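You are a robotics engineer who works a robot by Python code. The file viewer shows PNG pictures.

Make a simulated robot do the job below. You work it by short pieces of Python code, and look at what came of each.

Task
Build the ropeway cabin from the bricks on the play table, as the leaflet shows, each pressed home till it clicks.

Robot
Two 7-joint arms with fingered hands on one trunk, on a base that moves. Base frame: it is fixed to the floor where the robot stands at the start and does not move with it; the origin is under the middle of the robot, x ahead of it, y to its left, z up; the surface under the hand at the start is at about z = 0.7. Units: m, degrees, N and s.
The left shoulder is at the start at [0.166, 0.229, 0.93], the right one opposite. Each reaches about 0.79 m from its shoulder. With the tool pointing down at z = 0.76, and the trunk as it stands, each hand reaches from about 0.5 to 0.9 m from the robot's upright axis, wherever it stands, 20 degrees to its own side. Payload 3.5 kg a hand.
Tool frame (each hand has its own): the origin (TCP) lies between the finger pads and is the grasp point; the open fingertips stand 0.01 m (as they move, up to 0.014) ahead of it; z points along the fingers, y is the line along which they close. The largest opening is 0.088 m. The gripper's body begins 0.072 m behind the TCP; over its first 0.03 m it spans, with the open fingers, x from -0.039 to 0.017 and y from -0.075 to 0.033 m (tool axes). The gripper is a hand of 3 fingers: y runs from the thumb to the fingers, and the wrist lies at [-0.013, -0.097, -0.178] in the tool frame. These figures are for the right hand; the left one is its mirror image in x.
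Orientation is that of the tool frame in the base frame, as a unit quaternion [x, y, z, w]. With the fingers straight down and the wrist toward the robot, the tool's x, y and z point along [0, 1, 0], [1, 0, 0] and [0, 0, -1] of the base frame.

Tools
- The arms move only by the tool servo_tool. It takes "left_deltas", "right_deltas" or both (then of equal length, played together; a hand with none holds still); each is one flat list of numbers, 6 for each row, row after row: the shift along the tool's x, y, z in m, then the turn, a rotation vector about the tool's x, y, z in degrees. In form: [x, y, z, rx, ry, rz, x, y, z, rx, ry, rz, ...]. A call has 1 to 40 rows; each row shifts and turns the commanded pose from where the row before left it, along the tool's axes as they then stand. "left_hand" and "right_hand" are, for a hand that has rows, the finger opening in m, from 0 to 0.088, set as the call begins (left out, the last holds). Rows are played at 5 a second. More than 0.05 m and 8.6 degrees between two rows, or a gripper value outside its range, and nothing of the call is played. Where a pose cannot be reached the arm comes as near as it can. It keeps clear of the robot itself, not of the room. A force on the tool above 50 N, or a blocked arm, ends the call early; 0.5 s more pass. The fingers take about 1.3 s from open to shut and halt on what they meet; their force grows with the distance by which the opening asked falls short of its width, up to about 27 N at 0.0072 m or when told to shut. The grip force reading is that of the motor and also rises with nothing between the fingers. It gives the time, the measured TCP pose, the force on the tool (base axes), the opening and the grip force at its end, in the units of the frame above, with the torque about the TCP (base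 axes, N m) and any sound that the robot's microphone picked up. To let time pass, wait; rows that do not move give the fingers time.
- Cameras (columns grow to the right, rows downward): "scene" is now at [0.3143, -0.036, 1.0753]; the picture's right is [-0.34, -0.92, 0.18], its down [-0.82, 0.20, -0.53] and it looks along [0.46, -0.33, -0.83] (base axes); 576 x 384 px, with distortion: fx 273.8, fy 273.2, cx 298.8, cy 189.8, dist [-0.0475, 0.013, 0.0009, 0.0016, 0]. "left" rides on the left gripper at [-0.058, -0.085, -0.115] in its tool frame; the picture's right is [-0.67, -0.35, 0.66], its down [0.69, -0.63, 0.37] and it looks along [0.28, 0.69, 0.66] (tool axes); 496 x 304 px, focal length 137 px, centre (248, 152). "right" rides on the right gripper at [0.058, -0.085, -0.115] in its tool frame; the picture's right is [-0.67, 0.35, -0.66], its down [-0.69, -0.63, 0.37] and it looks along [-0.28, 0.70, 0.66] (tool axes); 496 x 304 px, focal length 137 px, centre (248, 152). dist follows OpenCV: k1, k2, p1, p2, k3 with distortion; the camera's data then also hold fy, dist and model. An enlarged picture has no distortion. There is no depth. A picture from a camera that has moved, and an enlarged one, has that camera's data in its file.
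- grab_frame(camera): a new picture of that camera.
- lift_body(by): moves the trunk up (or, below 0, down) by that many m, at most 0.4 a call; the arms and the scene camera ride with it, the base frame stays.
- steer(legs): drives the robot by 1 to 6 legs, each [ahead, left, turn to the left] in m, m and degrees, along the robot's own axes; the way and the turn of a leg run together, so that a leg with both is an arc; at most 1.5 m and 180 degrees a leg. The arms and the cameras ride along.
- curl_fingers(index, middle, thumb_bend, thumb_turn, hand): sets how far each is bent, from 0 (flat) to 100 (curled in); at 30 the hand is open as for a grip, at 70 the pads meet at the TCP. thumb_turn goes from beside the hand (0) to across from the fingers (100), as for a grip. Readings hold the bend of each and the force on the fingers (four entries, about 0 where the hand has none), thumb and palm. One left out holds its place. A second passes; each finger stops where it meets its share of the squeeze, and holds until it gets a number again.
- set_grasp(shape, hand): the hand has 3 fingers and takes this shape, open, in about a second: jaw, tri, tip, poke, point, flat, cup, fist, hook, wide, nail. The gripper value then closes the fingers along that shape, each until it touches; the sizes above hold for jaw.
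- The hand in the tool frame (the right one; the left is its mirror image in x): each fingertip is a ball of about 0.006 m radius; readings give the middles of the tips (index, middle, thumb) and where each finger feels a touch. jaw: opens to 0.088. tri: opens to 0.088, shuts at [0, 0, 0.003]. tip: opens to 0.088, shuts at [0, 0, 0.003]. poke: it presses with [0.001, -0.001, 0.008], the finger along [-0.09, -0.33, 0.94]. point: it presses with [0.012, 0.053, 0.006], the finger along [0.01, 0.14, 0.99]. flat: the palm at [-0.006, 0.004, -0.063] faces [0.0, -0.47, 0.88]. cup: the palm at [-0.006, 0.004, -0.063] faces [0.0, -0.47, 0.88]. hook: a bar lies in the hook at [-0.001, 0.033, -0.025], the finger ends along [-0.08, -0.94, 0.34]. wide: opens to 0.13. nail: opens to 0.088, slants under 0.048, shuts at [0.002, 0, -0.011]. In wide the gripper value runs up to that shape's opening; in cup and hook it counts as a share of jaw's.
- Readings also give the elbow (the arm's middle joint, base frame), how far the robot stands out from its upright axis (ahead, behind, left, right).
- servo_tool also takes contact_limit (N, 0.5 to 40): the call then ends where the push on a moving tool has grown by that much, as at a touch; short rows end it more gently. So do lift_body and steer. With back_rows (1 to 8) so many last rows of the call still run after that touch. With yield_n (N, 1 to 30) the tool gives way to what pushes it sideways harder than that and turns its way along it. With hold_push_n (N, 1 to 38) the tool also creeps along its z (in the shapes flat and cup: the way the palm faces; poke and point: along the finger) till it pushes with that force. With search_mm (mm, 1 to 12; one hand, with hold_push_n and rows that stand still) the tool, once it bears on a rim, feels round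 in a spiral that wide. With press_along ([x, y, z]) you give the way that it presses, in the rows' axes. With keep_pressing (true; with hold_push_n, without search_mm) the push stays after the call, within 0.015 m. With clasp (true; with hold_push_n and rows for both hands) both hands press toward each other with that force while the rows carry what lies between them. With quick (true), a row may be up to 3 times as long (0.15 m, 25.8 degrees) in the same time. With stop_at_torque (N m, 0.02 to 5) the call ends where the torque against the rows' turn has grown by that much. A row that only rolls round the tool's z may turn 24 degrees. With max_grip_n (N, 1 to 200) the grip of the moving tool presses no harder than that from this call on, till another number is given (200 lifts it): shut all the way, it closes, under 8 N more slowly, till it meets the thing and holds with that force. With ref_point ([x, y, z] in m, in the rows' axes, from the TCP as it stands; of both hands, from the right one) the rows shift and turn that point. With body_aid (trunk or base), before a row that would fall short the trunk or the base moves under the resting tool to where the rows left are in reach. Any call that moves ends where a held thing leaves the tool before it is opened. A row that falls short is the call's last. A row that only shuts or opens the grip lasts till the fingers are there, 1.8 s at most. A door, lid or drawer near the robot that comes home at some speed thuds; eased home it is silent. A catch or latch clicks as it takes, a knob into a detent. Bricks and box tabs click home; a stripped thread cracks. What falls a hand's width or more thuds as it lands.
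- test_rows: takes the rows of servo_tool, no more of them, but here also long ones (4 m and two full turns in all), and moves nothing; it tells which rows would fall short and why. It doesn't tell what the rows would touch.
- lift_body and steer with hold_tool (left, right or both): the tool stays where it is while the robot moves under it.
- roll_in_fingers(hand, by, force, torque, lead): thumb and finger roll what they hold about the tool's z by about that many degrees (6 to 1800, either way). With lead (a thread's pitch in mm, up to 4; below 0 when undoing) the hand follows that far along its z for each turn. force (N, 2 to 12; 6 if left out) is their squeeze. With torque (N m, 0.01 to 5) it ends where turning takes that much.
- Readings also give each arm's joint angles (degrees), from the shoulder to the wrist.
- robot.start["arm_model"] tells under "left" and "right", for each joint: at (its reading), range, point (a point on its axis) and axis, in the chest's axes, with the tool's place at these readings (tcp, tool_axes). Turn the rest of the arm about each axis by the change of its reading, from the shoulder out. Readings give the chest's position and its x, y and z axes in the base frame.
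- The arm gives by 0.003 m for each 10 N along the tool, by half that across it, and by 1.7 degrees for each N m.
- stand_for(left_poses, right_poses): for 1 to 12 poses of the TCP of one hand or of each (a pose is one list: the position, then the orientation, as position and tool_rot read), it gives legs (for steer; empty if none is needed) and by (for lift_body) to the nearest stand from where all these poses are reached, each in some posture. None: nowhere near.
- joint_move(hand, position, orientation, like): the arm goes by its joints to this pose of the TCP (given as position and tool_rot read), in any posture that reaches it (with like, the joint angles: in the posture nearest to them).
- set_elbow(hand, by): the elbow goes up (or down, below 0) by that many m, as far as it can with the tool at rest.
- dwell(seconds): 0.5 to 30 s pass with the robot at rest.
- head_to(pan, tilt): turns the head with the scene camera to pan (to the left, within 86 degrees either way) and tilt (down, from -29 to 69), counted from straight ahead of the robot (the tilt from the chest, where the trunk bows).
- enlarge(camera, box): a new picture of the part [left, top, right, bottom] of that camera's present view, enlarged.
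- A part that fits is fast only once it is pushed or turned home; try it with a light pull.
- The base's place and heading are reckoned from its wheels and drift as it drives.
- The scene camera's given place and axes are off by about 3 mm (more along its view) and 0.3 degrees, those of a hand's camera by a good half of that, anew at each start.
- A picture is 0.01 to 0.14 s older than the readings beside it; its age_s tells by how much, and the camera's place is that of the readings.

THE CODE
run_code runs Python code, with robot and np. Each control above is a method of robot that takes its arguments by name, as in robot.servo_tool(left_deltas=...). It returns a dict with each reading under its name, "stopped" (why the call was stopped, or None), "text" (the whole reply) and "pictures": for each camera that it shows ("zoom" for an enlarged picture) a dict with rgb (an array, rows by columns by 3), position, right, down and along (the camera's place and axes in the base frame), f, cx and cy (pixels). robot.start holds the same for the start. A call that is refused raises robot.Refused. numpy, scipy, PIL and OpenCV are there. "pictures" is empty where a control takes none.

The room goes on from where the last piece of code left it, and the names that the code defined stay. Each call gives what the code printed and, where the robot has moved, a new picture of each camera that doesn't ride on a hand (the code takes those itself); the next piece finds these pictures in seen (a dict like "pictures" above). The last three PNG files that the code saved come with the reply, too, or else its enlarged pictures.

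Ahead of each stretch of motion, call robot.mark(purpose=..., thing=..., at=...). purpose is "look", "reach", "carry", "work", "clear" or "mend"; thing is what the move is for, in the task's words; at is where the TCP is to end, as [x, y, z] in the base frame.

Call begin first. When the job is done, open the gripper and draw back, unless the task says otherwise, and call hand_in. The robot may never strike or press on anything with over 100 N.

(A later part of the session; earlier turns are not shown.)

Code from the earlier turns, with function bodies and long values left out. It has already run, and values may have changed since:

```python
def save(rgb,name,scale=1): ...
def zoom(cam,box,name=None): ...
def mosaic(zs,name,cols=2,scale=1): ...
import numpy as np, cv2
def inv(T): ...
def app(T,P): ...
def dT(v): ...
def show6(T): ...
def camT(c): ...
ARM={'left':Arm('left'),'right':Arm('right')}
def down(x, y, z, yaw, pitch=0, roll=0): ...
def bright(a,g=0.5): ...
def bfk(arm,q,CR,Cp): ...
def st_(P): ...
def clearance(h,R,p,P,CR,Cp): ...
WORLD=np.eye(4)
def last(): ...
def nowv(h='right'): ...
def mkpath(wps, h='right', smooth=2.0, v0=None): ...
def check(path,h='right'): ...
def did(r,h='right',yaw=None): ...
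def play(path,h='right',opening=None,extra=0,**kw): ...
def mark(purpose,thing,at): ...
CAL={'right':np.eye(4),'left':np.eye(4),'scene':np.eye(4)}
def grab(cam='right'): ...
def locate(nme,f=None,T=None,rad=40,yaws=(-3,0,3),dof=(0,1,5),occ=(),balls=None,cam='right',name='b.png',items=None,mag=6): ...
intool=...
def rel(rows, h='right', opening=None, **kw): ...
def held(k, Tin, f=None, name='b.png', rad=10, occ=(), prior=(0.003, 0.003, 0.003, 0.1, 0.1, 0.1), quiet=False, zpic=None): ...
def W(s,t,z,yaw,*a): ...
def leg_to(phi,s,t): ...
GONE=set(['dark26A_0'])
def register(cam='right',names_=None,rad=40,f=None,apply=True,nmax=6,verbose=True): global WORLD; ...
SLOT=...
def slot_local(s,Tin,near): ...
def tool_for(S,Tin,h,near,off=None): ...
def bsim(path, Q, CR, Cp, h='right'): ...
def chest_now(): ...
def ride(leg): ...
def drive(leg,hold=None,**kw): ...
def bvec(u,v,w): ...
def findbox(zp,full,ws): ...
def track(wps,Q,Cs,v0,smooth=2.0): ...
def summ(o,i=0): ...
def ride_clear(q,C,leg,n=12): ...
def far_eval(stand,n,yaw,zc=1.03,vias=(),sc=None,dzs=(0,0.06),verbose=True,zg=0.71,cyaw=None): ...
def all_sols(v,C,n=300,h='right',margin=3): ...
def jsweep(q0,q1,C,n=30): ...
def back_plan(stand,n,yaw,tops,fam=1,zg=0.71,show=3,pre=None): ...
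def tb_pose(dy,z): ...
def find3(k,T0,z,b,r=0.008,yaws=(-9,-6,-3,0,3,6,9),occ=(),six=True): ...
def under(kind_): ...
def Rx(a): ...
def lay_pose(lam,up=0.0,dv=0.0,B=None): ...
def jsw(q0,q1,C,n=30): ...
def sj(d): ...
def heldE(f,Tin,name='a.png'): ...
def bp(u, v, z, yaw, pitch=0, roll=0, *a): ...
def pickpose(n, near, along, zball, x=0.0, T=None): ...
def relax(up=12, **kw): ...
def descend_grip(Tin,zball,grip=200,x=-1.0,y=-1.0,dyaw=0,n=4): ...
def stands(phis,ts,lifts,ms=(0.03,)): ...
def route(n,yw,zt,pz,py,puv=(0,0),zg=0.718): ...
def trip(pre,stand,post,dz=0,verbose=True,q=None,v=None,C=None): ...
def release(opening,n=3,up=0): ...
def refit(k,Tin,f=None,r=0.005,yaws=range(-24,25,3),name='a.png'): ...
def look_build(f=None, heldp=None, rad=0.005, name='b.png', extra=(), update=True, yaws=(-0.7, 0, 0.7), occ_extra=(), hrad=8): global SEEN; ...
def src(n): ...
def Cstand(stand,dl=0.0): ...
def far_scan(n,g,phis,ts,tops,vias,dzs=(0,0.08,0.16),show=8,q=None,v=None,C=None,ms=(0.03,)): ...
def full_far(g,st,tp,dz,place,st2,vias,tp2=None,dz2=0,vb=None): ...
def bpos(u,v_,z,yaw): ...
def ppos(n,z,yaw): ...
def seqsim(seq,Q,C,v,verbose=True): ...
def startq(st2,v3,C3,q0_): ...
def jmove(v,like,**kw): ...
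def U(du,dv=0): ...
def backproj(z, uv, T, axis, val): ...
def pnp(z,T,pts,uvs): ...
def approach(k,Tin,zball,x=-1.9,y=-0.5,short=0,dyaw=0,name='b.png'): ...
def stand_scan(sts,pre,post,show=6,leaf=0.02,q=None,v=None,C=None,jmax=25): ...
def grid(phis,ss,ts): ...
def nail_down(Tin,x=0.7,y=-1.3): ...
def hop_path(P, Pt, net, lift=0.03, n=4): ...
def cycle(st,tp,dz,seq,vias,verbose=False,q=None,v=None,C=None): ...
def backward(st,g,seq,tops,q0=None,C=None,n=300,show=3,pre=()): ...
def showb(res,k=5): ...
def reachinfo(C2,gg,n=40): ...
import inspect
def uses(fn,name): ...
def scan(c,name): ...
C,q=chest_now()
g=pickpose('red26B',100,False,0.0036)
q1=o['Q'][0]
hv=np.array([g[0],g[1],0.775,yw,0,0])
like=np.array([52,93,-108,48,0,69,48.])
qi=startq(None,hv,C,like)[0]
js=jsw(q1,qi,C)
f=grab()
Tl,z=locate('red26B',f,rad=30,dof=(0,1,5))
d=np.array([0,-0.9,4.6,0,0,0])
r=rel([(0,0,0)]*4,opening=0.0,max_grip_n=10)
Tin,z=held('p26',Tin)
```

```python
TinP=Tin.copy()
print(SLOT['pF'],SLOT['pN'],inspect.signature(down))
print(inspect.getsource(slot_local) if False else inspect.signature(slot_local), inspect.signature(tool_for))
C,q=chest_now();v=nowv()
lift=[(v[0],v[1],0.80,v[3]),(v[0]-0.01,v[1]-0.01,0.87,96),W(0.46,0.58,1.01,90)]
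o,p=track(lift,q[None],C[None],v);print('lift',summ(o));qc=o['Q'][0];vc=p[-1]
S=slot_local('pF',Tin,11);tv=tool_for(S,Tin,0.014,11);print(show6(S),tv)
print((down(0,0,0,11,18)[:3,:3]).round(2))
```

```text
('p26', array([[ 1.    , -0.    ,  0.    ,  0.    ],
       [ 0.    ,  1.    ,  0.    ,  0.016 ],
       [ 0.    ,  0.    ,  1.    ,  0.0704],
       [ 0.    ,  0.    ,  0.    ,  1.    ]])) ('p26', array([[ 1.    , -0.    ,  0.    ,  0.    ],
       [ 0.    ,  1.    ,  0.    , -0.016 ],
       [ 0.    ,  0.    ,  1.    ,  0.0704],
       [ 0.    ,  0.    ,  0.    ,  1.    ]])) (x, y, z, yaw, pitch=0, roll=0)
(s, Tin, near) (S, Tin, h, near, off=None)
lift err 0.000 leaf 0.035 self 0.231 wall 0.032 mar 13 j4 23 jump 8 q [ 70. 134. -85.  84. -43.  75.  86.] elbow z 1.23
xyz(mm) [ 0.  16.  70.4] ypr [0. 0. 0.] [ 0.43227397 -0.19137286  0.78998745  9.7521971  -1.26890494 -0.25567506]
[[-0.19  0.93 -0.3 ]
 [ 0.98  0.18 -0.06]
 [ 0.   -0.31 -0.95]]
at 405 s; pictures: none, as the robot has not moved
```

```python
def arrive(sts,hv,seq,qc,vc,C,n=200,show=6):
    res=[]
    for st in sts:
        leg=leg_to(*st);M=ride(leg);rc=ride_clear(qc,C,leg,n=6)
        if rc[0]<0.025 or rc[2]<0.02: continue
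        C2=M@C;qq,a,P=all_sols(hv,C2,n=n,margin=10);Q0=qq[(a>0.03)]
        if not len(Q0): continue
        N=len(Q0);Cs=np.repeat(C2[None],N,0);Q=Q0;vv=hv;lf=np.ones(N);mar=lf*99;er=lf*0;jp=lf*0;sf=lf*1;j4=lf*99
        for nme,w in seq:
            o,p=track(w,Q,Cs,vv);Q=o['Q'];vv=p[-1];lf=np.minimum(lf,o['leaf']);mar=np.minimum(mar,o['mar']);er=np.maximum(er,o['err']);jp=np.maximum(jp,o['jump']);sf=np.minimum(sf,o['self']);j4=np.minimum(j4,o['j4'])
        sc=np.minimum(lf,0.05)+0.001*np.minimum(mar,20)-10*np.maximum(er-0.001,0)-0.0004*jp+np.minimum(sf,0.04)+0.0005*np.minimum(j4,25)-0.0001*np.abs(Q0-qc).max(1)
        for i in np.argsort(-sc)[:4]:
            js=jsw(qc,Q0[i],C2)
            res.append(dict(sc=sc[i]-2*max(0,0.035-js['leaf'])-0.0005*js['tilt']-0.05*js['dev'],st=st,leg=leg,q=Q0[i],qe=Q[i],C=C2,rc=rc,js=js,txt='leaf %.3f mar %.0f err %.4f jump %.0f self %.3f j4 %.0f'%(lf[i],mar[i],er[i],jp[i],sf[i],j4[i])))
    res.sort(key=lambda x:-x['sc'])
    for x in res[:show]: print(round(x['sc'],3),x['st'],x['txt'],x['q'].round(0),x['qe'].round(0),x['rc'],'\n     ',sj(x['js']))
    return res
hv=np.array(bpos(0,16,170,10.8)+(10,0))
seqP=[('tilt',[bpos(0,18,86,10.8)+(18,0)]),('up',[bpos(0,10,105,10.8)+(0,0)]),('sq',[bpos(0,0,80,10.8)]),('p',[bpos(0,16,100,10.8),bpos(-32,16,82,10.8),bpos(-32,16,100,10.8),bpos(32,16,100,10.8),bpos(32,16,82,10.8),bpos(32,16,130,10.8)])]
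res=arrive(grid((15,22,30,38),(-0.30,-0.35,-0.40,-0.45),(0.24,0.30,0.36)),hv,seqP,qc,vc,C,n=120)
```

```text
0.077 (38, -0.45, 0.24) leaf 0.046 mar 22 err 0.0005 jump 13 self 0.224 j4 28 [ 118.   81. -123.  110.   88.  -58.   97.] [ 111.   84. -125.  116.   59.  -55.  115.] [0.149 0.114 0.027] 
      leaf 0.057 tab 0.214 self 0.228 zmin 0.870 dip 0.000 dev 0.136 tilt 33.005 dq 132.763 len 0.522
0.076 (30, -0.45, 0.3) leaf 0.046 mar 27 err 0.0006 jump 13 self 0.221 j4 30 [ 115.   78. -118.  108.   88.  -57.   90.] [ 107.   82. -120.  114.   59.  -51.  106.] [0.154 0.114 0.027] 
      leaf 0.058 tab 0.214 self 0.226 zmin 0.870 dip 0.000 dev 0.142 tilt 33.137 dq 131.426 len 0.547
0.075 (30, -0.45, 0.36) leaf 0.046 mar 45 err 0.0006 jump 13 self 0.240 j4 26 [ 98.  91. -99. 113.  88. -62.  82.] [  88.   95. -101.  117.   60.  -51.   94.] [0.139 0.114 0.027] 
      leaf 0.058 tab 0.214 self 0.231 zmin 0.870 dip 0.000 dev 0.153 tilt 33.431 dq 136.835 len 0.505
0.075 (38, -0.45, 0.24) leaf 0.046 mar 41 err 0.0006 jump 11 self 0.233 j4 27 [ 103.   84. -103.  110.   88.  -68.   97.] [  95.   88. -106.  117.   62.  -61.  110.] [0.149 0.114 0.027] 
      leaf 0.058 tab 0.214 self 0.231 zmin 0.870 dip 0.000 dev 0.155 tilt 33.700 dq 142.179 len 0.536
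0.075 (22, -0.4, 0.36) leaf 0.046 mar 28 err 0.0007 jump 12 self 0.220 j4 22 [ 116.   78. -118.  117.   84.  -57.   92.] [ 106.   83. -118.  122.   55.  -53.  107.] [0.171 0.114 0.027] 
      leaf 0.058 tab 0.214 self 0.226 zmin 0.870 dip 0.000 dev 0.150 tilt 32.879 dq 131.644 len 0.574
0.075 (30, -0.45, 0.36) leaf 0.046 mar 52 err 0.0006 jump 12 self 0.242 j4 26 [ 90.  91. -90. 113.  88. -65.  82.] [ 81.  95. -91. 117.  61. -53.  92.] [0.139 0.114 0.027] 
      leaf 0.058 tab 0.214 self 0.231 zmin 0.870 dip 0.000 dev 0.159 tilt 33.878 dq 139.897 len 0.513
at 405 s; pictures: none, as the robot has not moved
```

```python
plan=res[2]
mark('carry','red 2x6 plate',bpos(0,16,86,0)[:3])
r=play(mkpath([(v[0],v[1],0.76,v[3]),(v[0],v[1],0.80,v[3])]))
Tin,z=held('p26',TinP);print(r.get('right_touch'))
```

```text
t=407.1 stop=stopped in row 4 (right hand): the arm was blocked (forearm on something outside); the commanded pose is now the measured one | tcp [810.9  82.3 785.6] ypr [99.42  0.18  0.59] | F [-0.6, -0.1, 0.2] M [0.0, 0.0, 0.01] | open 0.0251 grip 10.1 ff [6.3, 3.9, 0.0, 0.1, 10.1, 0.0]
   q [57.8, 96.8, -106.3, 51.6, -10.1, 70.9, 49.7] elbow [0.5928, -0.0498, 1.1157] clear [0.079, 0.041, 0.259] chest [0.06, 0.0532, 1.0942] tips [[0.0052, 0.0173, 0.0038], [-0.0099, 0.0193, 0.0037], [0.0006, -0.0214, 0.0031]]
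   * right_touch : [[0.0051, 0.0153, 0.0043], [-0.0105, 0.0152, 0.0024], [-0.0004, -0.0165, 0.003]]
   * right joints allow a turn about the tool's z of : [50.0, -20.0]
   * the right forearm leant on something, up to 53 N : 
   * hardest press of base, trunk or arm so far : 53 N
   * stops so far : 1
   * stopped in row 4 (right hand) : the arm was blocked (forearm on something outside); the commanded pose is now the measured one
held p26 xyz(mm) [-2.15 -1.56  5.61] ypr [179.09   1.27 178.98] sd [0.06 0.2  0.26 0.34 0.3  0.19] frac 0.95 rms 0.52
[[0.0051, 0.0153, 0.0043], [-0.0105, 0.0152, 0.0024], [-0.0004, -0.0165, 0.003]]
at 407 s; hardest press of base, trunk or arm so far: 53 N; pictures: scene, b.png
```

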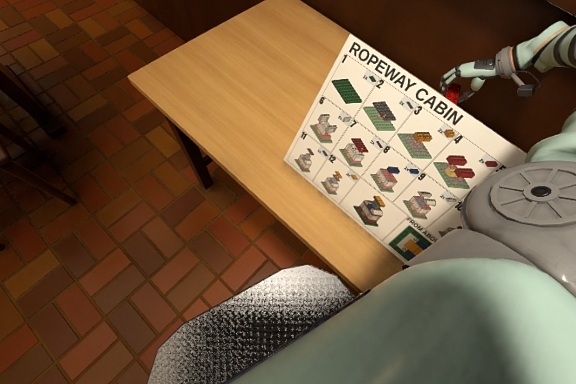

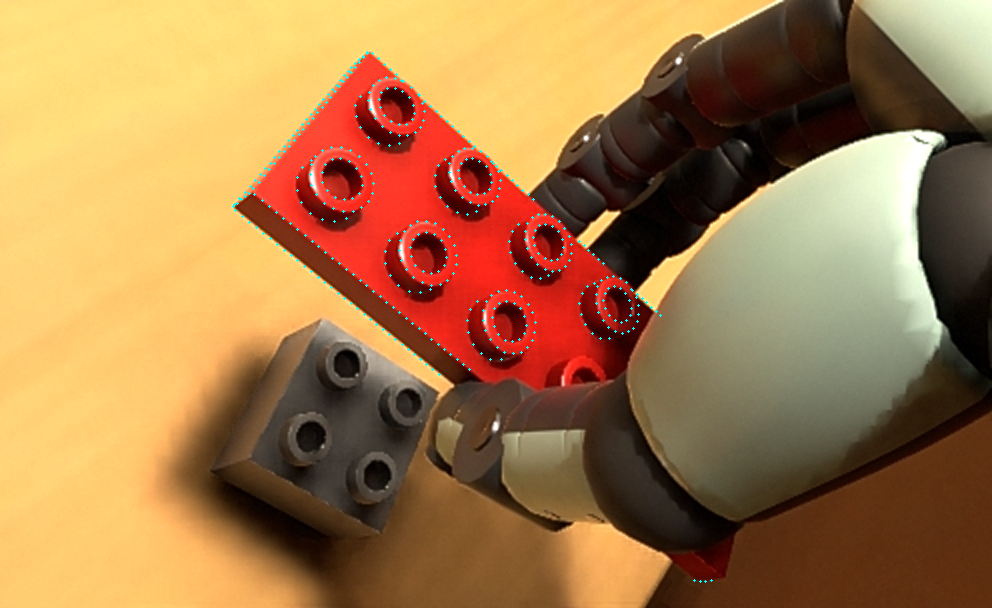

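```python
print(last()['text'])
fs=grab('scene');fl=grab('left');fr=grab('right')
save(bright(fs['rgb'],0.55),'a.png',2);save(bright(fl['rgb'],0.55),'b.png',2);save(bright(fr['rgb'],0.55),'c.png',2)
C,q=chest_now();R_,p_,P_,A_=bfk(ARM['right'],q[None],C[None,:3,:3],C[None,:3,3])
for x in P_[0]: print(x.round(3),st_(x).round(3))
```

```text
time_s: 407.1
left_position: [0.2316, 0.45, 1.1764]
left_tool_rot: [0.209, 0.978, 0.001, -0.001]
left_ft_force: [0.1, -0.2, 0.1]
left_moment: [0.0, -0.03, 0.0]
left_opening: 0.0878
left_gripper_force: 0.0
left_shape: jaw
left_bend: [30.0, 30.0, 30.0, 97.0]
left_finger forces: [0.0, 0.0, 0.1, 0.0, 0.0, 0.1]
left_fingertips: [[-0.0055, 0.0488, 0.0024], [0.0093, 0.0497, 0.0031], [-0.0004, -0.0502, 0.0014]]
left_joint angles: [149.8, 49.4, -94.1, 99.9, 130.9, -94.9, 108.7]
left_elbow: [-0.1093, 0.3943, 1.3461]
right_position: [0.8093, 0.0863, 0.7856]
right_tool_rot: [-0.086, 0.996, -0.002, -0.005]
right_ft_force: [-0.6, -0.1, 0.2]
right_moment: [0.0, 0.0, 0.01]
right_opening: 0.0251
right_gripper_force: 10.1
right_shape: jaw
right_bend: [59.0, 58.0, 58.0, 100.0]
right_finger forces: [6.3, 3.9, 0.0, 0.1, 10.1, 0.0]
right_fingertips: [[0.0052, 0.0173, 0.0038], [-0.0099, 0.0193, 0.0037], [0.0006, -0.0214, 0.0031]]
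right_touch: [[0.0051, 0.0153, 0.0043], [-0.0105, 0.0152, 0.0024], [-0.0004, -0.0165, 0.003]]
right_joint angles: [57.8, 96.8, -106.3, 51.6, -10.1, 70.9, 49.7]
right_elbow: [0.5928, -0.0498, 1.1157]
right joints allow a turn about the tool's z of: [50.0, -20.0]
the right forearm leant on something, up to 53 N
trunk travel left (down, up): [-0.174, 0.281]
robot x, y, heading: [0.0453, 0.0245, 66.2]
stands out: [0.531, 0.255, 0.348, 0.789]
chest position: [0.06, 0.0532, 1.0942]
chest axes: [[0.3996, 0.8926, -0.2089], [-0.9125, 0.409, 0.0021], [0.0873, 0.1897, 0.9779]]
head pan, tilt: [-30.0, 55.0]
hardest press of base, trunk or arm so far: 53 N
stops so far: 1
stopped in row 4 (right hand): the arm was blocked (forearm on something outside); the commanded pose is now the measured one
[0.235 0.018 1.083] [-0.049  0.492  1.083]
[0.301 0.007 1.088] [0.018 0.489 1.088]
[ 0.388 -0.013  1.102] [0.107 0.478 1.102]
[ 0.597 -0.05   1.111] [0.319 0.465 1.111]
[ 0.686 -0.046  1.077] [0.408 0.479 1.077]
[ 0.84  -0.011  0.963] [0.556 0.532 0.963]
[0.834 0.022 0.92 ] [0.547 0.563 0.92 ]
at 407 s; hardest press of base, trunk or arm so far: 53 N; pictures: a.png, b.png, c.png
```

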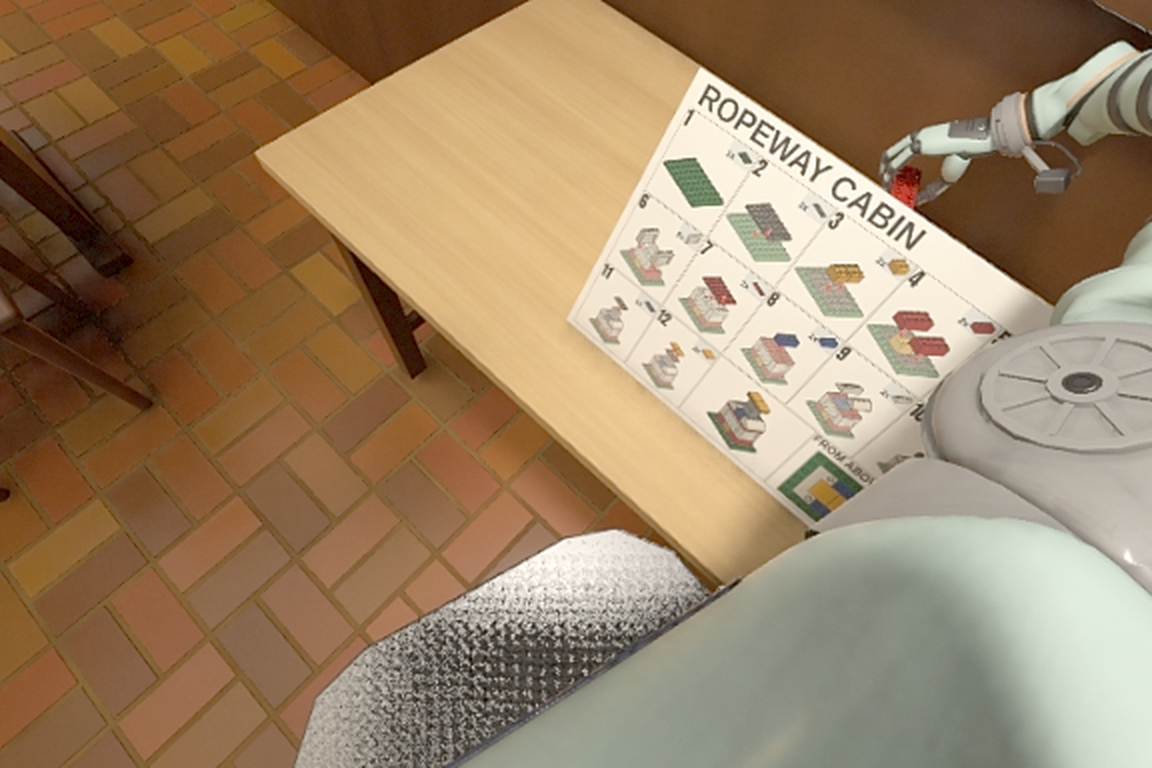

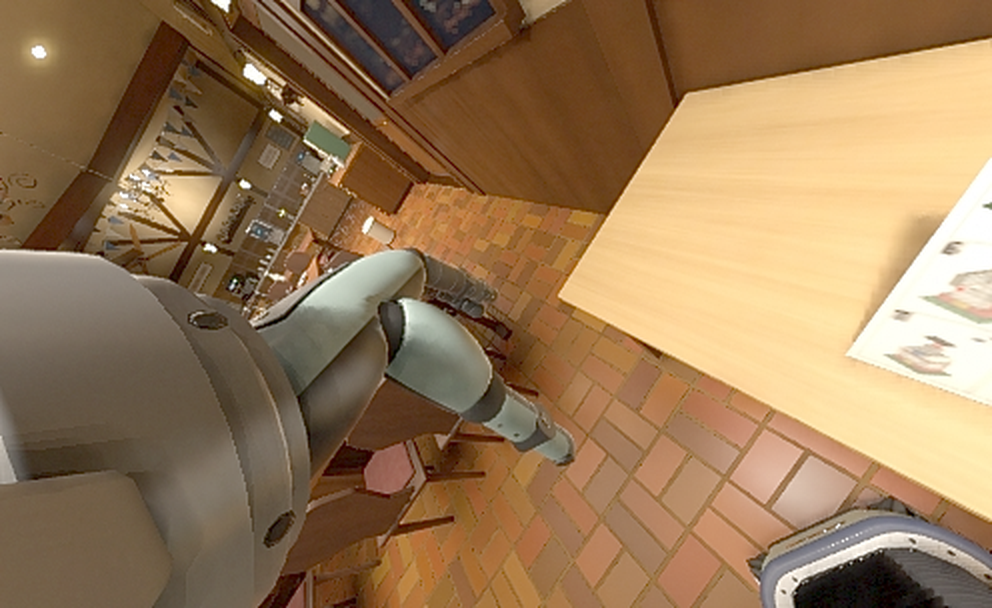

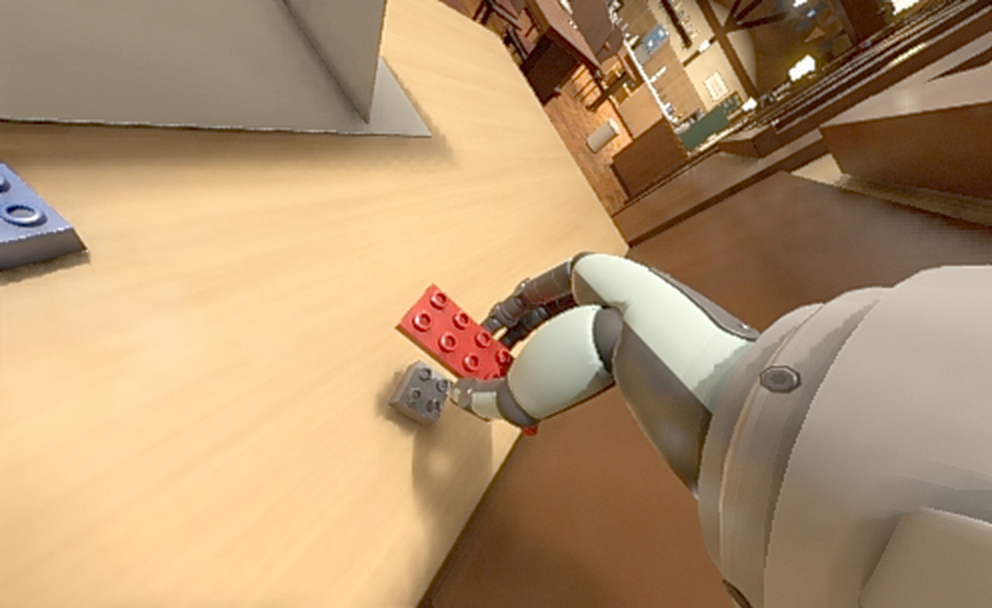

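```python
def rayw(fp,cam,uv):
    # ray in the table frame
    Tc=inv(WORLD)@camT(fp)@CAL[cam]
    d=np.array([(uv[0]-fp['cx'])/fp['f'],(uv[1]-fp['cy'])/fp['f'],1.]);return Tc[:3,3],Tc[:3,:3]@d
z1=zoom('right',(380,20,496,130));save(bright(z1['rgb'],0.45),'a.png',2)
z2=zoom('scene',(490,0,576,70));save(bright(z2['rgb'],0.5),'b.png',2)
def hit_s(o,d,s):
    s0=st_(o)[0];s1=st_(o+d)[0];t=(s-s0)/(s1-s0);return st_(o+t*d)
def hit_z(o,d,z): t=(z-o[2])/d[2];return st_(o+t*d)
for uv in [(843,172),(992,197),(785,171),(992,228),(628,248),(418,606)]:
    o,d=rayw(fr,'right',(np.array(uv)+.5)/2-.5);print(uv,[hit_s(o,d,s_).round(3) for s_ in (0.62,0.64)],hit_z(o,d,0.7).round(3))
print(st_(o))
```

```text
(843, 172) [array([0.62 , 1.087, 1.015]), array([0.64 , 1.17 , 1.031])] [ 0.245 -0.475  0.7  ]
(992, 197) [array([0.62 , 0.852, 1.014]), array([0.64 , 0.901, 1.031])] [ 0.244 -0.058  0.7  ]
(785, 171) [array([0.62 , 1.288, 0.998]), array([0.64 , 1.401, 1.012])] [ 0.202 -1.074  0.7  ]
(992, 228) [array([0.62 , 0.809, 0.996]), array([0.64 , 0.851, 1.01 ])] [ 0.196 -0.082  0.7  ]
(628, 248) [array([0.62 , 1.345, 0.686]), array([0.64 , 1.466, 0.654])] [0.611 1.29  0.7  ]
(418, 606) [array([0.62 , 0.545, 0.697]), array([0.64 , 0.548, 0.666])] [0.618 0.545 0.7  ]
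[0.48534637 0.52602572 0.90169386]
at 407 s; hardest press of base, trunk or arm so far: 53 N; pictures: a.png, b.png
```

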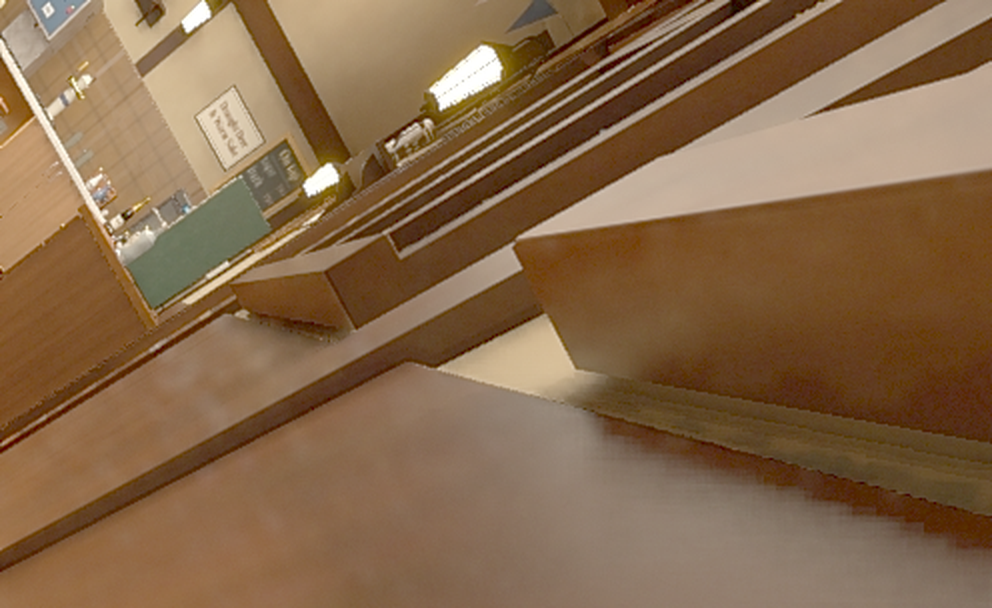

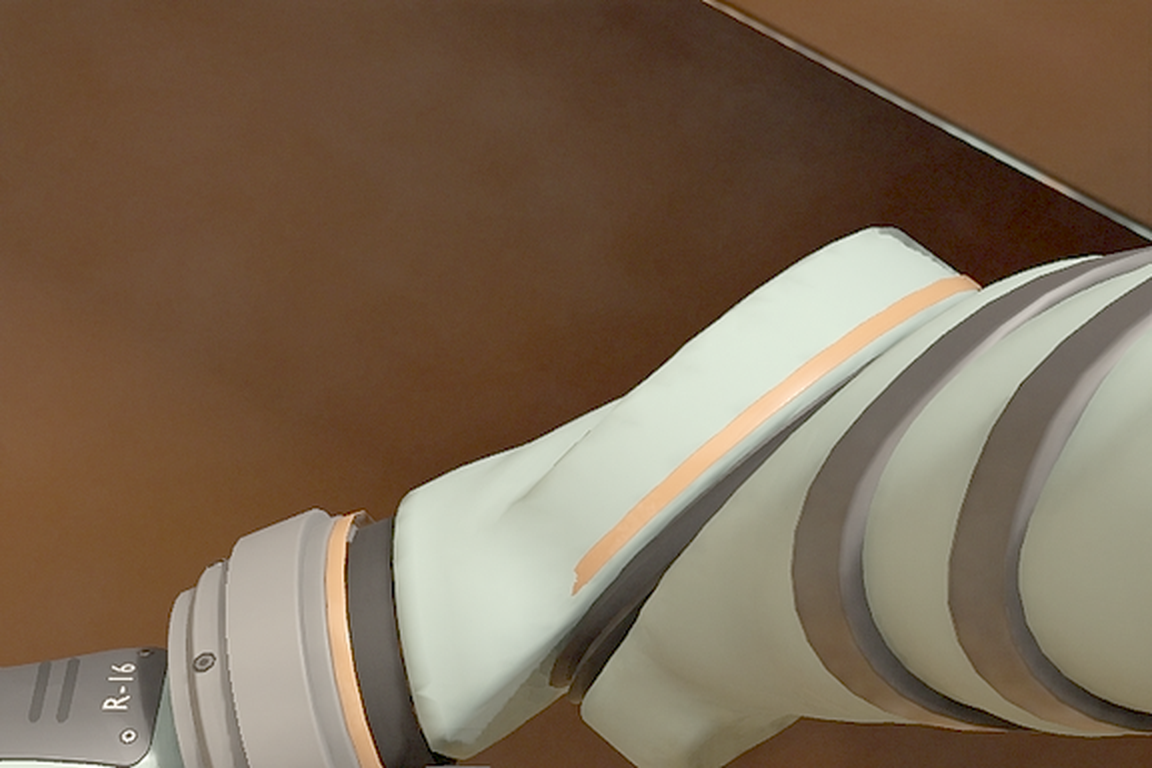

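```python
def rayz(zp,uv):
    # ray of a pixel of a 2x enlarged picture, in the table frame (given camera data)
    uv=(np.array(uv,float)+.5)/2-.5
    d=np.array(zp['right'])*(uv[0]-zp['cx'])/zp['f']+np.array(zp['down'])*(uv[1]-zp['cy'])/zp['f']+np.array(zp['along'])
    Wi=inv(WORLD);return app(Wi,np.array(zp['position'])),Wi[:3,:3]@d
for zz in (1.0,1.02,1.04,1.06):
    print(zz,'hand front',[hit_z(*rayz(z1,uv),zz).round(3) for uv in [(515,240),(992,170)]],'back',[hit_z(*rayz(z1,uv),zz).round(3) for uv in [(578,370),(992,441)]],'scene',[hit_z(*rayz(z2,uv),zz).round(3) for uv in [(705,0),(1152,240)]])
print(st_(rayz(z2,(0,0))[0]))
o,d=rayz(z1,(515,240))
for uv in [(560,197),(992,62)]: print([hit_s(*rayz(z1,uv),s_).round(3) for s_ in (0.54,0.56,0.58)])
```

```text
1.0 hand front [array([0.544, 0.999, 1.   ]), array([0.545, 0.775, 1.   ])] back [array([0.602, 1.004, 1.   ]), array([0.602, 0.803, 1.   ])] scene [array([0.628, 0.612, 1.   ]), array([0.627, 0.522, 1.   ])]
1.02 hand front [array([0.556, 1.097, 1.02 ]), array([0.557, 0.826, 1.02 ])] back [array([0.626, 1.103, 1.02 ]), array([0.626, 0.861, 1.02 ])] scene [array([0.571, 0.612, 1.02 ]), array([0.57 , 0.529, 1.02 ])]
1.04 hand front [array([0.568, 1.194, 1.04 ]), array([0.569, 0.878, 1.04 ])] back [array([0.65 , 1.202, 1.04 ]), array([0.65 , 0.918, 1.04 ])] scene [array([0.514, 0.612, 1.04 ]), array([0.513, 0.536, 1.04 ])]
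1.06 hand front [array([0.58 , 1.292, 1.06 ]), array([0.582, 0.929, 1.06 ])] back [array([0.674, 1.301, 1.06 ]), array([0.674, 0.976, 1.06 ])] scene [array([0.456, 0.612, 1.06 ]), array([0.455, 0.543, 1.06 ])]
[-0.15193514  0.61501159  1.2728    ]
[array([0.54 , 1.016, 1.018]), array([0.56 , 1.196, 1.059]), array([0.58 , 1.375, 1.101])]
[array([0.54 , 0.839, 1.03 ]), array([0.56 , 0.954, 1.076]), array([0.58 , 1.07 , 1.122])]
at 407 s; hardest press of base, trunk or arm so far: 53 N; pictures: none, as the robot has not moved
```

```python
if '_clear0' not in globals(): _clear0=clearance
_o=np.array(st_(np.array([0,0,0.])));_sx=np.array(st_(np.array([1,0,0.])))-_o;_sy=np.array(st_(np.array([0,1,0.])))-_o
def silld(X):
    s_=_o[0]+X[...,0]*_sx[0]+X[...,1]*_sy[0];zz=X[...,2]
    d1=np.hypot(np.maximum(0.556-s_,0),np.maximum(np.maximum(1.02-zz,zz-1.08),0))
    d2=np.hypot(np.maximum(0.575-s_,0),np.maximum(1.02-zz,0))
    return np.minimum(d1,d2)
_HS=np.array([[0,0.03,-0.03,.035],[0,0,-0.08,.045],[-0.01,-0.05,-0.12,.05],[0.058,-0.085,-0.115,.04],[0,0,0,0.05]])
def clearance(h,R,p,P,CR,Cp):
    a,b,c=_clear0(h,R,p,P,CR,Cp)
    tt=np.linspace(0,1,8)[None,:,None]
    X=np.concatenate([P[:,i,None]*(1-tt)+P[:,i+1,None]*tt for i in (3,4,5)],1)
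    d=silld(X).min(1)-0.056
    Hs=p[:,None]+np.einsum('nij,kj->nki',R,_HS[:,:3])
    d=np.minimum(d,(silld(Hs)-_HS[:,3]).min(1))
    return a,np.minimum(b,d),c
C,q=chest_now();v=nowv();sv=st_(v[:3]);print(sv)
print(clearance('right',R_,p_,P_,C[None,:3,:3],C[None,:3,3]))
for lift in ([W(sv[0]-0.03,sv[1],0.780,98),W(0.44,0.62,0.80,92),W(0.42,0.61,0.88,90),W(0.42,0.58,1.01,90)],
             [W(sv[0]-0.03,sv[1],0.780,98),W(0.44,0.62,0.80,92),W(0.42,0.61,0.88,85),W(0.43,0.58,1.02,80)],
             [W(sv[0]-0.03,sv[1],0.780,98),W(0.44,0.62,0.80,92),W(0.40,0.61,0.88,90),W(0.40,0.58,1.02,90)]):
    o,p=track(lift,q[None],C[None],v);print(summ(o))
    Qk=q[None];vv=v;out=[]
    for w in p:
        o1=bsim(np.array([w]),Qk,C[None,:3,:3],C[None,:3,3]);Qk=o1['Q'];out.append((round(float(o1['tab'][0]),3),round(float(o1['leaf'][0]),3)))
    print(out)
```

```text
[0.51697021 0.62079168 0.7856    ]
(array([0.07884353]), array([-0.01059251]), array([0.25854167]))
err 0.000 leaf 0.087 self 0.216 wall -0.005 mar 6 j4 43 jump 15 q [ 60. 141. -81.  96. -33.  66.  86.] elbow z 1.26
[(-0.005, 0.087), (0.014, 0.107), (0.032, 0.126), (0.046, 0.099), (0.054, 0.094), (0.058, 0.109), (0.063, 0.136), (0.072, 0.149), (0.076, 0.152)]
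err 0.000 leaf 0.087 self 0.211 wall -0.005 mar 4 j4 43 jump 15 q [ 57. 143. -79.  97. -31.  60.  96.] elbow z 1.27
[(-0.005, 0.087), (0.015, 0.108), (0.035, 0.122), (0.052, 0.093), (0.062, 0.089), (0.064, 0.108), (0.067, 0.138), (0.077, 0.162), (0.076, 0.166)]
err 0.000 leaf 0.077 self 0.208 wall -0.004 mar 2 j4 40 jump 16 q [ 59. 145. -79. 101. -32.  65.  88.] elbow z 1.27
[(-0.004, 0.087), (0.016, 0.108), (0.038, 0.119), (0.059, 0.086), (0.073, 0.077), (0.079, 0.096), (0.084, 0.123), (0.094, 0.132), (0.096, 0.136)]
at 407 s; hardest press of base, trunk or arm so far: 53 N; pictures: none, as the robot has not moved
```

```python
for top in [W(0.42,0.58,0.97,90),W(0.43,0.56,0.94,88),W(0.43,0.54,0.92,85)]:
    lift=[W(sv[0]-0.03,sv[1],0.780,98),W(0.445,0.61,0.80,93),W(0.43,0.59,0.88,90),top]
    o,p=track(lift,q[None],C[None],v);print(summ(o))
    for st in [(30,-0.45,0.36),(38,-0.45,0.30)]:
        leg=leg_to(*st);print('   ',st,ride_clear(o['Q'][0],C,leg,n=20),st_(app(ride(leg),p[-1][:3])).round(3))
```

```text
err 0.000 leaf 0.086 self 0.221 wall -0.005 mar 8 j4 43 jump 14 q [ 59. 139. -85.  98. -29.  60.  83.] elbow z 1.26
    (30, -0.45, 0.36) [0.09  0.063 0.027] [ 0.104 -0.007  0.97 ]
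    (38, -0.45, 0.3) [0.087 0.063 0.027] [0.149 0.014 0.97 ]
err 0.001 leaf 0.086 self 0.225 wall -0.006 mar 10 j4 43 jump 13 q [ 60. 137. -92.  97. -24.  56.  78.] elbow z 1.25
    (30, -0.45, 0.36) [0.095 0.052 0.027] [ 0.098 -0.028  0.94 ]
    (38, -0.45, 0.3) [0.094 0.052 0.027] [ 0.146 -0.008  0.94 ]
err 0.001 leaf 0.086 self 0.224 wall -0.006 mar 9 j4 42 jump 13 q [ 61. 138. -98.  98. -20.  53.  75.] elbow z 1.25
    (30, -0.45, 0.36) [0.087 0.055 0.027] [ 0.084 -0.043  0.92 ]
    (38, -0.45, 0.3) [0.087 0.055 0.027] [ 0.135 -0.025  0.92 ]
at 407 s; hardest press of base, trunk or arm so far: 53 N; pictures: none, as the robot has not moved
```

```python
lift=[W(sv[0]-0.03,sv[1],0.780,98),W(0.445,0.61,0.80,93),W(0.43,0.59,0.88,90),W(0.43,0.56,0.95,88)]
p=mkpath(lift);print(check(p))
mark('carry','red 2x6 plate',bpos(0,16,86,0)[:3])
r=play(p)
Tin,z=held('p26',Tin);print(r.get('right_touch'))
C,qc=chest_now();vc=nowv()
res=arrive([(30,-0.45,0.36),(38,-0.45,0.30),(38,-0.45,0.36),(34,-0.45,0.33)],hv,seqP,qc,vc,C,n=200)
```

```text
sim: rows 8 ikerr 0.0001 leaf 0.086@0 table/wall -0.005 self 0.223 jointmargin 9(j2) q_end [ 60. 138. -91.  96. -25.  58.  79.] elbow [ 0.488 -0.166  1.251]
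test: every row is in reach
{'Q': array([[  58.41546954,   98.92579287, -106.24830255,   56.59088616,
          -9.46207692,   67.15038818,   51.00029266],
       [  60.11614035,  105.37821836, -106.15852625,   69.87387487,
          -7.69487524,   56.96014457,   55.06910793],
       [  62.25017414,  113.56580825, -105.51803995,   83.30102991,
          -8.65465803,   47.96507495,   61.60842682],
       [  63.04912273,  121.24533972, -102.51671099,   91.36108913,
         -14.04715966,   45.56545445,   69.45675042],
       [  62.07647792,  127.77634308,  -97.96405559,   95.10583914,
         -19.38241723,   48.15654946,   75.03871948],
       [  60.75013029,  133.4215166 ,  -93.98648988,   96.64358451,
         -22.74453971,   52.61466471,   77.83901294],
       [  59.8883969 ,  136.84130127,  -91.67155248,   96.59561114,
         -24.39757251,   56.48000492,   78.59280093],
       [  59.56852679,  138.01325625,  -90.8674709 ,   96.4806519 ,
         -24.91559116,   57.91408908,   78.76714631]]), 'err': np.float64(0.00011350683833934851), 'leaf': array([0.08578439, 0.10494573, 0.12426331, 0.10909775, 0.10244959,
       0.11052039, 0.12265742, 0.1277311 ]), 'tab': array([-0.00543373,  0.01095731,  0.02537153,  0.03622481,  0.04399335,
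        0.04887292,  0.05170951,  0.05273181]), 'self': array([0.2583727 , 0.25712828, 0.25421077, 0.2483615 , 0.24045716,
       0.2315022 , 0.22518307, 0.2228677 ]), 'mar': array([[111.58453046,  48.07420713,  40.75169745,  54.59088616,
        154.53792308,  96.84961182, 120.99970734],
       [109.88385965,  41.62178164,  40.84147375,  67.87387487,
        156.30512476, 107.03985543, 116.93089207],
       [107.74982586,  33.43419175,  41.48196005,  60.69897009,
        155.34534197, 116.03492505, 110.39157318],
       [106.95087727,  25.75466028,  44.48328901,  52.63891087,
        149.95284034, 118.43454555, 102.54324958],
       [107.92352208,  19.22365692,  49.03594441,  48.89416086,
        144.61758277, 115.84345054,  96.96128052],
       [109.24986971,  13.5784834 ,  53.01351012,  47.35641549,
        141.25546029, 111.38533529,  94.16098706],
       [110.1116031 ,  10.15869873,  55.32844752,  47.40438886,
        139.60242749, 107.51999508,  93.40719907],
       [110.43147321,   8.98674375,  56.1325291 ,  47.5193481 ,
        139.08440884, 106.08591092,  93.23285369]]), 'P': array([[[ 0.23455887,  0.01765093,  1.08253332],
        [ 0.30090352,  0.00752792,  1.08784395],
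        [ 0.38664331, -0.01533331,  1.10501901],
        [ 0.59476934, -0.05667864,  1.12006456],
        [ 0.6825442 , -0.05039829,  1.08202245],
        [ 0.83011299, -0.0100002 ,  0.96217473],
        [ 0.82458284,  0.02260823,  0.91819339]],

       [[ 0.23455887,  0.01765093,  1.08253332],
        [ 0.30093222,  0.00794966,  1.08825648],
        [ 0.38296742, -0.02124457,  1.11248152],
        [ 0.58551095, -0.07748568,  1.14512051],
        [ 0.66825535, -0.06519099,  1.0982881 ],
        [ 0.80005475, -0.01171719,  0.96584376],
        [ 0.7959187 ,  0.02115012,  0.92190195]],

       [[ 0.23455887,  0.01765093,  1.08253332],
        [ 0.30095716,  0.00846341,  1.08879006],
        [ 0.37676709, -0.02883169,  1.12089708],
        [ 0.56848722, -0.10425039,  1.17388443],
        [ 0.64673762, -0.08540432,  1.12180016],
        [ 0.76563153, -0.01727796,  0.98397757],
        [ 0.76331797,  0.01579548,  0.94005667]],

       [[ 0.23455887,  0.01765093,  1.08253332],
        [ 0.30096333,  0.0086512 ,  1.08899425],
        [ 0.36951708, -0.03582965,  1.12760471],
        [ 0.54762465, -0.12817538,  1.19833099],
        [ 0.62607106, -0.1049165 ,  1.14836845],
        [ 0.74534526, -0.02581387,  1.01688283],
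        [ 0.74433931,  0.00731235,  0.9729523 ]],

       [[ 0.23455887,  0.01765093,  1.08253332],
        [ 0.30095559,  0.00842226,  1.08874598],
        [ 0.36237984, -0.04110041,  1.1328311 ],
        [ 0.52647784, -0.14551637,  1.21897867],
        [ 0.6081422 , -0.12082856,  1.17524638],
        [ 0.73623015, -0.03691178,  1.05556563],
        [ 0.73601675, -0.00377782,  1.01162993]],

       [[ 0.23455887,  0.01765093,  1.08253332],
        [ 0.30094092,  0.00810411,  1.08841317],
        [ 0.35557845, -0.04484082,  1.13720358],
        [ 0.50584143, -0.15783836,  1.23672667],
        [ 0.59129219, -0.13421742,  1.20023985],
        [ 0.7304537 , -0.05083363,  1.09322   ],
        [ 0.73092299, -0.01770671,  1.04928099]],

       [[ 0.23455887,  0.01765093,  1.08253332],
        [ 0.30092883,  0.0078938 ,  1.08820057],
        [ 0.35120567, -0.0467121 ,  1.13976959],
        [ 0.49236874, -0.16404948,  1.2472739 ],
        [ 0.58045668, -0.14233601,  1.21628825],
        [ 0.72794599, -0.06175011,  1.11869292],
        [ 0.72883711, -0.02863371,  1.07475251]],

       [[ 0.23455887,  0.01765093,  1.08253332],
        [ 0.30092383,  0.00781503,  1.08812239],
        [ 0.34966756, -0.04727709,  1.14063751],
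        [ 0.48759716, -0.16591735,  1.25087435],
        [ 0.57655945, -0.14498064,  1.2219186 ],
        [ 0.72695501, -0.06562621,  1.12781186],
        [ 0.72799854, -0.03252129,  1.08386615]]]), 'ok': True}
t=409.3 stop=None | tcp [716.5  32.1 948.4] ypr [87.95  0.34 -0.  ] | F [0.1, -1.0, 0.6] M [0.05, -0.01, -0.01] | open 0.0251 grip 9.8 ff [6.1, 3.8, 0.1, 0.1, 10.0, 0.0]
   q [57.0, 138.1, -89.6, 96.9, -22.7, 57.2, 77.5] elbow [0.4836, -0.1631, 1.2621] clear [0.126, 0.054, 0.222] chest [0.0598, 0.0532, 1.0924] tips [[0.0052, 0.0173, 0.0038], [-0.0099, 0.0193, 0.0037], [0.0006, -0.0214, 0.0031]]
   * right_touch : [[0.0051, 0.0155, 0.0038], [-0.0101, 0.0149, 0.0038], [0.0005, -0.0175, 0.0027]]
   * right joints allow a turn about the tool's z of : [40.0, -300.0]
   * hardest press of base, trunk or arm so far : 53 N
   * stops so far : 1
held p26 xyz(mm) [-2.12 -1.73  5.45] ypr [179.24   1.4  178.94] sd [0.09 0.2  0.27 0.34 0.3  0.18] frac 0.97 rms 0.62
[[0.0051, 0.0155, 0.0038], [-0.0101, 0.0149, 0.0038], [0.0005, -0.0175, 0.0027]]
0.085 (34, -0.45, 0.33) leaf 0.046 mar 22 err 0.0004 jump 14 self 0.232 j4 25 [ 117.   90. -124.  114.   86.  -56.   87.] [ 108.   94. -125.  119.   55.  -49.  103.] [0.095 0.054 0.027] 
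      leaf 0.057 tab 0.213 self 0.222 zmin 0.869 dip 0.002 dev 0.096 tilt 22.821 dq 113.016 len 0.411
0.085 (34, -0.45, 0.33) leaf 0.046 mar 23 err 0.0004 jump 14 self 0.233 j4 25 [ 116.   90. -122.  114.   86.  -56.   87.] [ 107.   95. -123.  119.   56.  -49.  103.] [0.095 0.054 0.027] 
      leaf 0.058 tab 0.213 self 0.222 zmin 0.869 dip 0.001 dev 0.097 tilt 22.779 dq 113.545 len 0.411
0.085 (34, -0.45, 0.33) leaf 0.046 mar 26 err 0.0004 jump 13 self 0.234 j4 25 [ 114.   91. -119.  114.   86.  -58.   87.] [ 104.   95. -120.  119.   56.  -50.  102.] [0.095 0.054 0.027] 
      leaf 0.057 tab 0.214 self 0.222 zmin 0.869 dip 0.001 dev 0.100 tilt 22.772 dq 114.799 len 0.413
0.085 (30, -0.45, 0.36) leaf 0.046 mar 29 err 0.0006 jump 14 self 0.234 j4 26 [ 111.   89. -116.  112.   87.  -57.   82.] [ 102.   93. -117.  117.   57.  -47.   97.] [0.096 0.054 0.027] 
      leaf 0.058 tab 0.214 self 0.222 zmin 0.869 dip 0.001 dev 0.104 tilt 22.863 dq 113.825 len 0.428
0.084 (30, -0.45, 0.36) leaf 0.046 mar 35 err 0.0006 jump 13 self 0.236 j4 26 [ 107.   90. -110.  112.   87.  -59.   82.] [  98.   94. -111.  117.   58.  -49.   96.] [0.096 0.054 0.027] 
      leaf 0.058 tab 0.214 self 0.222 zmin 0.870 dip 0.000 dev 0.108 tilt 22.890 dq 115.896 len 0.431
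0.084 (30, -0.45, 0.36) leaf 0.046 mar 42 err 0.0006 jump 13 self 0.239 j4 26 [ 100.   91. -102.  113.   88.  -62.   82.] [  91.   95. -103.  117.   60.  -50.   94.] [0.096 0.054 0.027] 
      leaf 0.058 tab 0.214 self 0.222 zmin 0.870 dip 0.000 dev 0.113 tilt 23.007 dq 118.781 len 0.436
at 409 s; hardest press of base, trunk or arm so far: 53 N; pictures: scene, b.png
```

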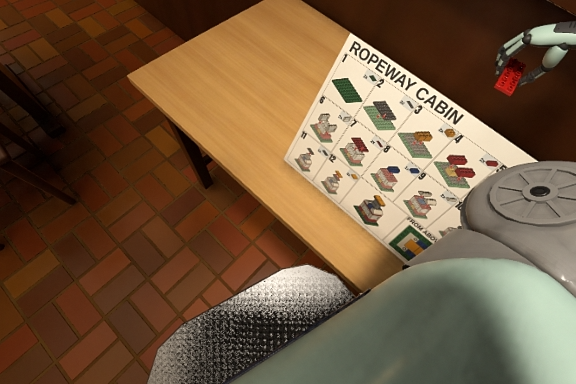

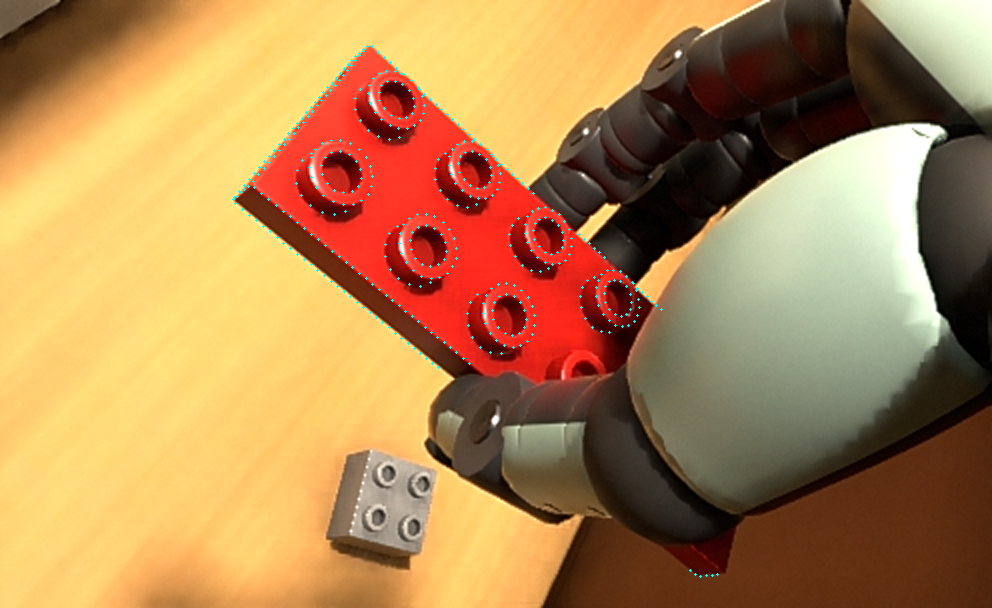

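```python
f=grab()
try:
    GONE.add('red26B')
except AttributeError: GONE.append('red26B')
for n_ in ('greyB','blue'):
    try: Tl,z=locate(n_,f,rad=30,name=None)
    except Exception as e: print(n_,e)
plan=res[5]
r=drive(leg_to(*plan['st']))
register(f=grab())
C,q=chest_now();qi=startq(None,hv,C,plan['q'])[0];js=jsw(q,qi,C);print(qi.round(0),sj(js))
Tin,z=held('p26',Tin)
```

```text
greyB score 0.90 xyz(mm) [816.84  79.55 700.  ] ypr [16.34  0.    0.  ] shift [-0.1  2.2  0. ] frac 0.93 rms 0.4 
   6dof xyz(mm) [817.95  80.28 698.19] ypr [16.21 -0.85  0.07] sd [0.46 0.35 1.   0.38 0.43 0.25] 0.31
blue score 1.07 xyz(mm) [635.92 -20.29 700.  ] ypr [91.29  0.    0.  ] shift [-0.5  0.2  0. ] frac 0.98 rms 0.81 
   6dof xyz(mm) [635.87 -19.99 699.12] ypr [ 9.121e+01 -7.700e-01  6.000e-02] sd [0.04 0.05 0.53 0.69 0.3  0.1 ] 0.82
t=412.1 stop=None | tcp [ 324.6 -512.2  950.5] ypr [46.22  0.21 -0.08] | F [0.0, -1.2, 0.1] M [-0.02, 0.02, 0.01] | open 0.0255 grip 10.7 ff [7.1, 3.2, 0.1, 0.0, 10.5, 0.0]
   q [57.0, 138.2, -89.7, 96.9, -22.7, 57.2, 77.4] elbow [0.027, -0.5059, 1.2592] clear [0.389, 0.297, 0.222] chest [-0.1499, -0.0634, 1.0933] tips [[0.0046, 0.018, 0.0025], [-0.0098, 0.0185, 0.0043], [0.0006, -0.0214, 0.0031]]
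   * right_touch : [[0.0053, 0.0145, 0.0038], [-0.0098, 0.0156, 0.0027], [0.0002, -0.0179, 0.0025]]
   * hardest press of base, trunk or arm so far : 53 N
   * stops so far : 1
   stand [30.151 -0.454  0.359]
reg [('slopeA', 0.32, 0.28, [-1.1, 20.6], 1.88), ('tileA', 1.04, 0.96, [-1.7, 6.1], 0.7), ('red22', 0.78, 0.88, [-2.3, 6.3], 0.79), ('blue', 0.72, 0.87, [-4.3, 5.2], -0.17), ('slopeB', 0.68, 0.83, [-4.7, 8.1], 0.71), ('greyB', 0.68, 0.85, [-5.0, 8.4], 0.68)]
shift mm [-3.5  7. ] yaw 0.53 resid 1.5
[ 100.   91. -102.  113.   87.  -62.   83.] leaf 0.058 tab 0.214 self 0.222 zmin 0.870 dip 0.000 dev 0.113 tilt 22.838 dq 118.765 len 0.437
held p26 xyz(mm) [-2.59 -1.43  5.99] ypr [179.22  -0.37 179.31] sd [0.19 0.09 0.25 0.3  0.35 0.18] frac 0.93 rms 0.55
at 412 s; hardest press of base, trunk or arm so far: 53 N; pictures: scene, b.png
```

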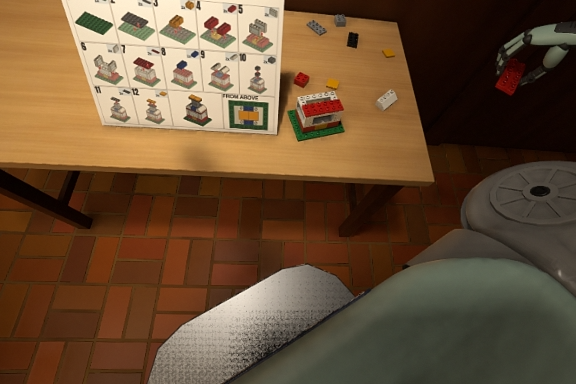

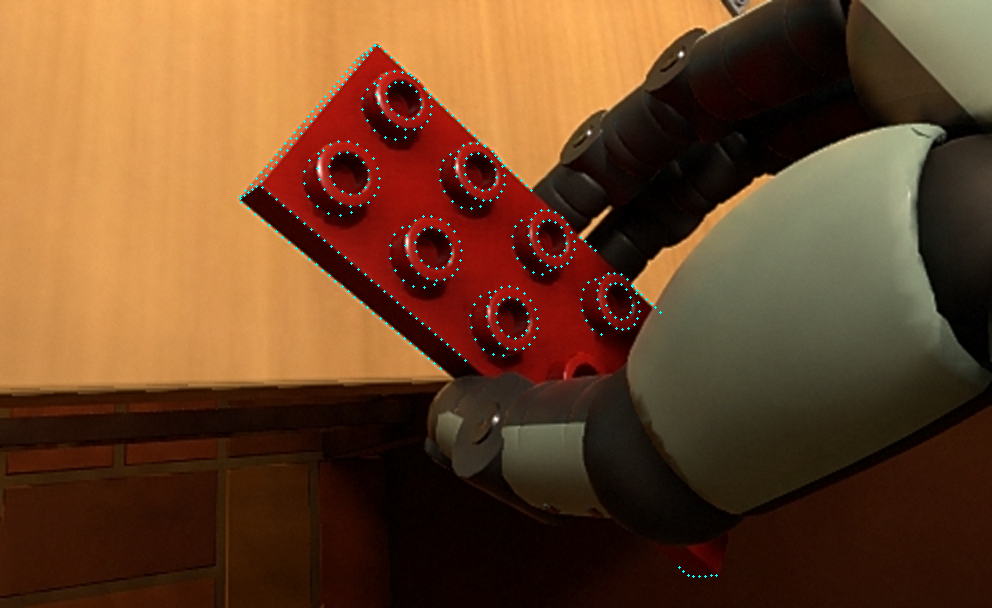

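```python
za=zoom('scene',(85,42,190,90));zb=zoom('scene',(180,42,285,92));zc=zoom('scene',(95,85,200,133));zd=zoom('scene',(180,88,285,138))
mosaic([za,zb,zc,zd],'a.png',cols=2,scale=1.5)
r=jmove(hv,qi)
f=grab();Tin,z=held('p26',Tin,f,name=None)
_=look_build(f,heldp=('p26',Tin),rad=40,hrad=0,name='b.png') if 'name' in inspect.signature(look_build).parameters else None
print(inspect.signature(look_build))
```

```text
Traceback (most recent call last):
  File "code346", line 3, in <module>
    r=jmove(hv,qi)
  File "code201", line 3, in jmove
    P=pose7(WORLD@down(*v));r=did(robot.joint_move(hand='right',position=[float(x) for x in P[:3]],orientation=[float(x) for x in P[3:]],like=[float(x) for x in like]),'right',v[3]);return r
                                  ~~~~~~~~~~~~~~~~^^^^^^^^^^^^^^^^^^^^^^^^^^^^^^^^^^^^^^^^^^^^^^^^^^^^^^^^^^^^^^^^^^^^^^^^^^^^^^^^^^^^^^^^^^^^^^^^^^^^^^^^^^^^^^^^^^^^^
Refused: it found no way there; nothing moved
at 412 s; hardest press of base, trunk or arm so far: 53 N; pictures: scene, a.png
```

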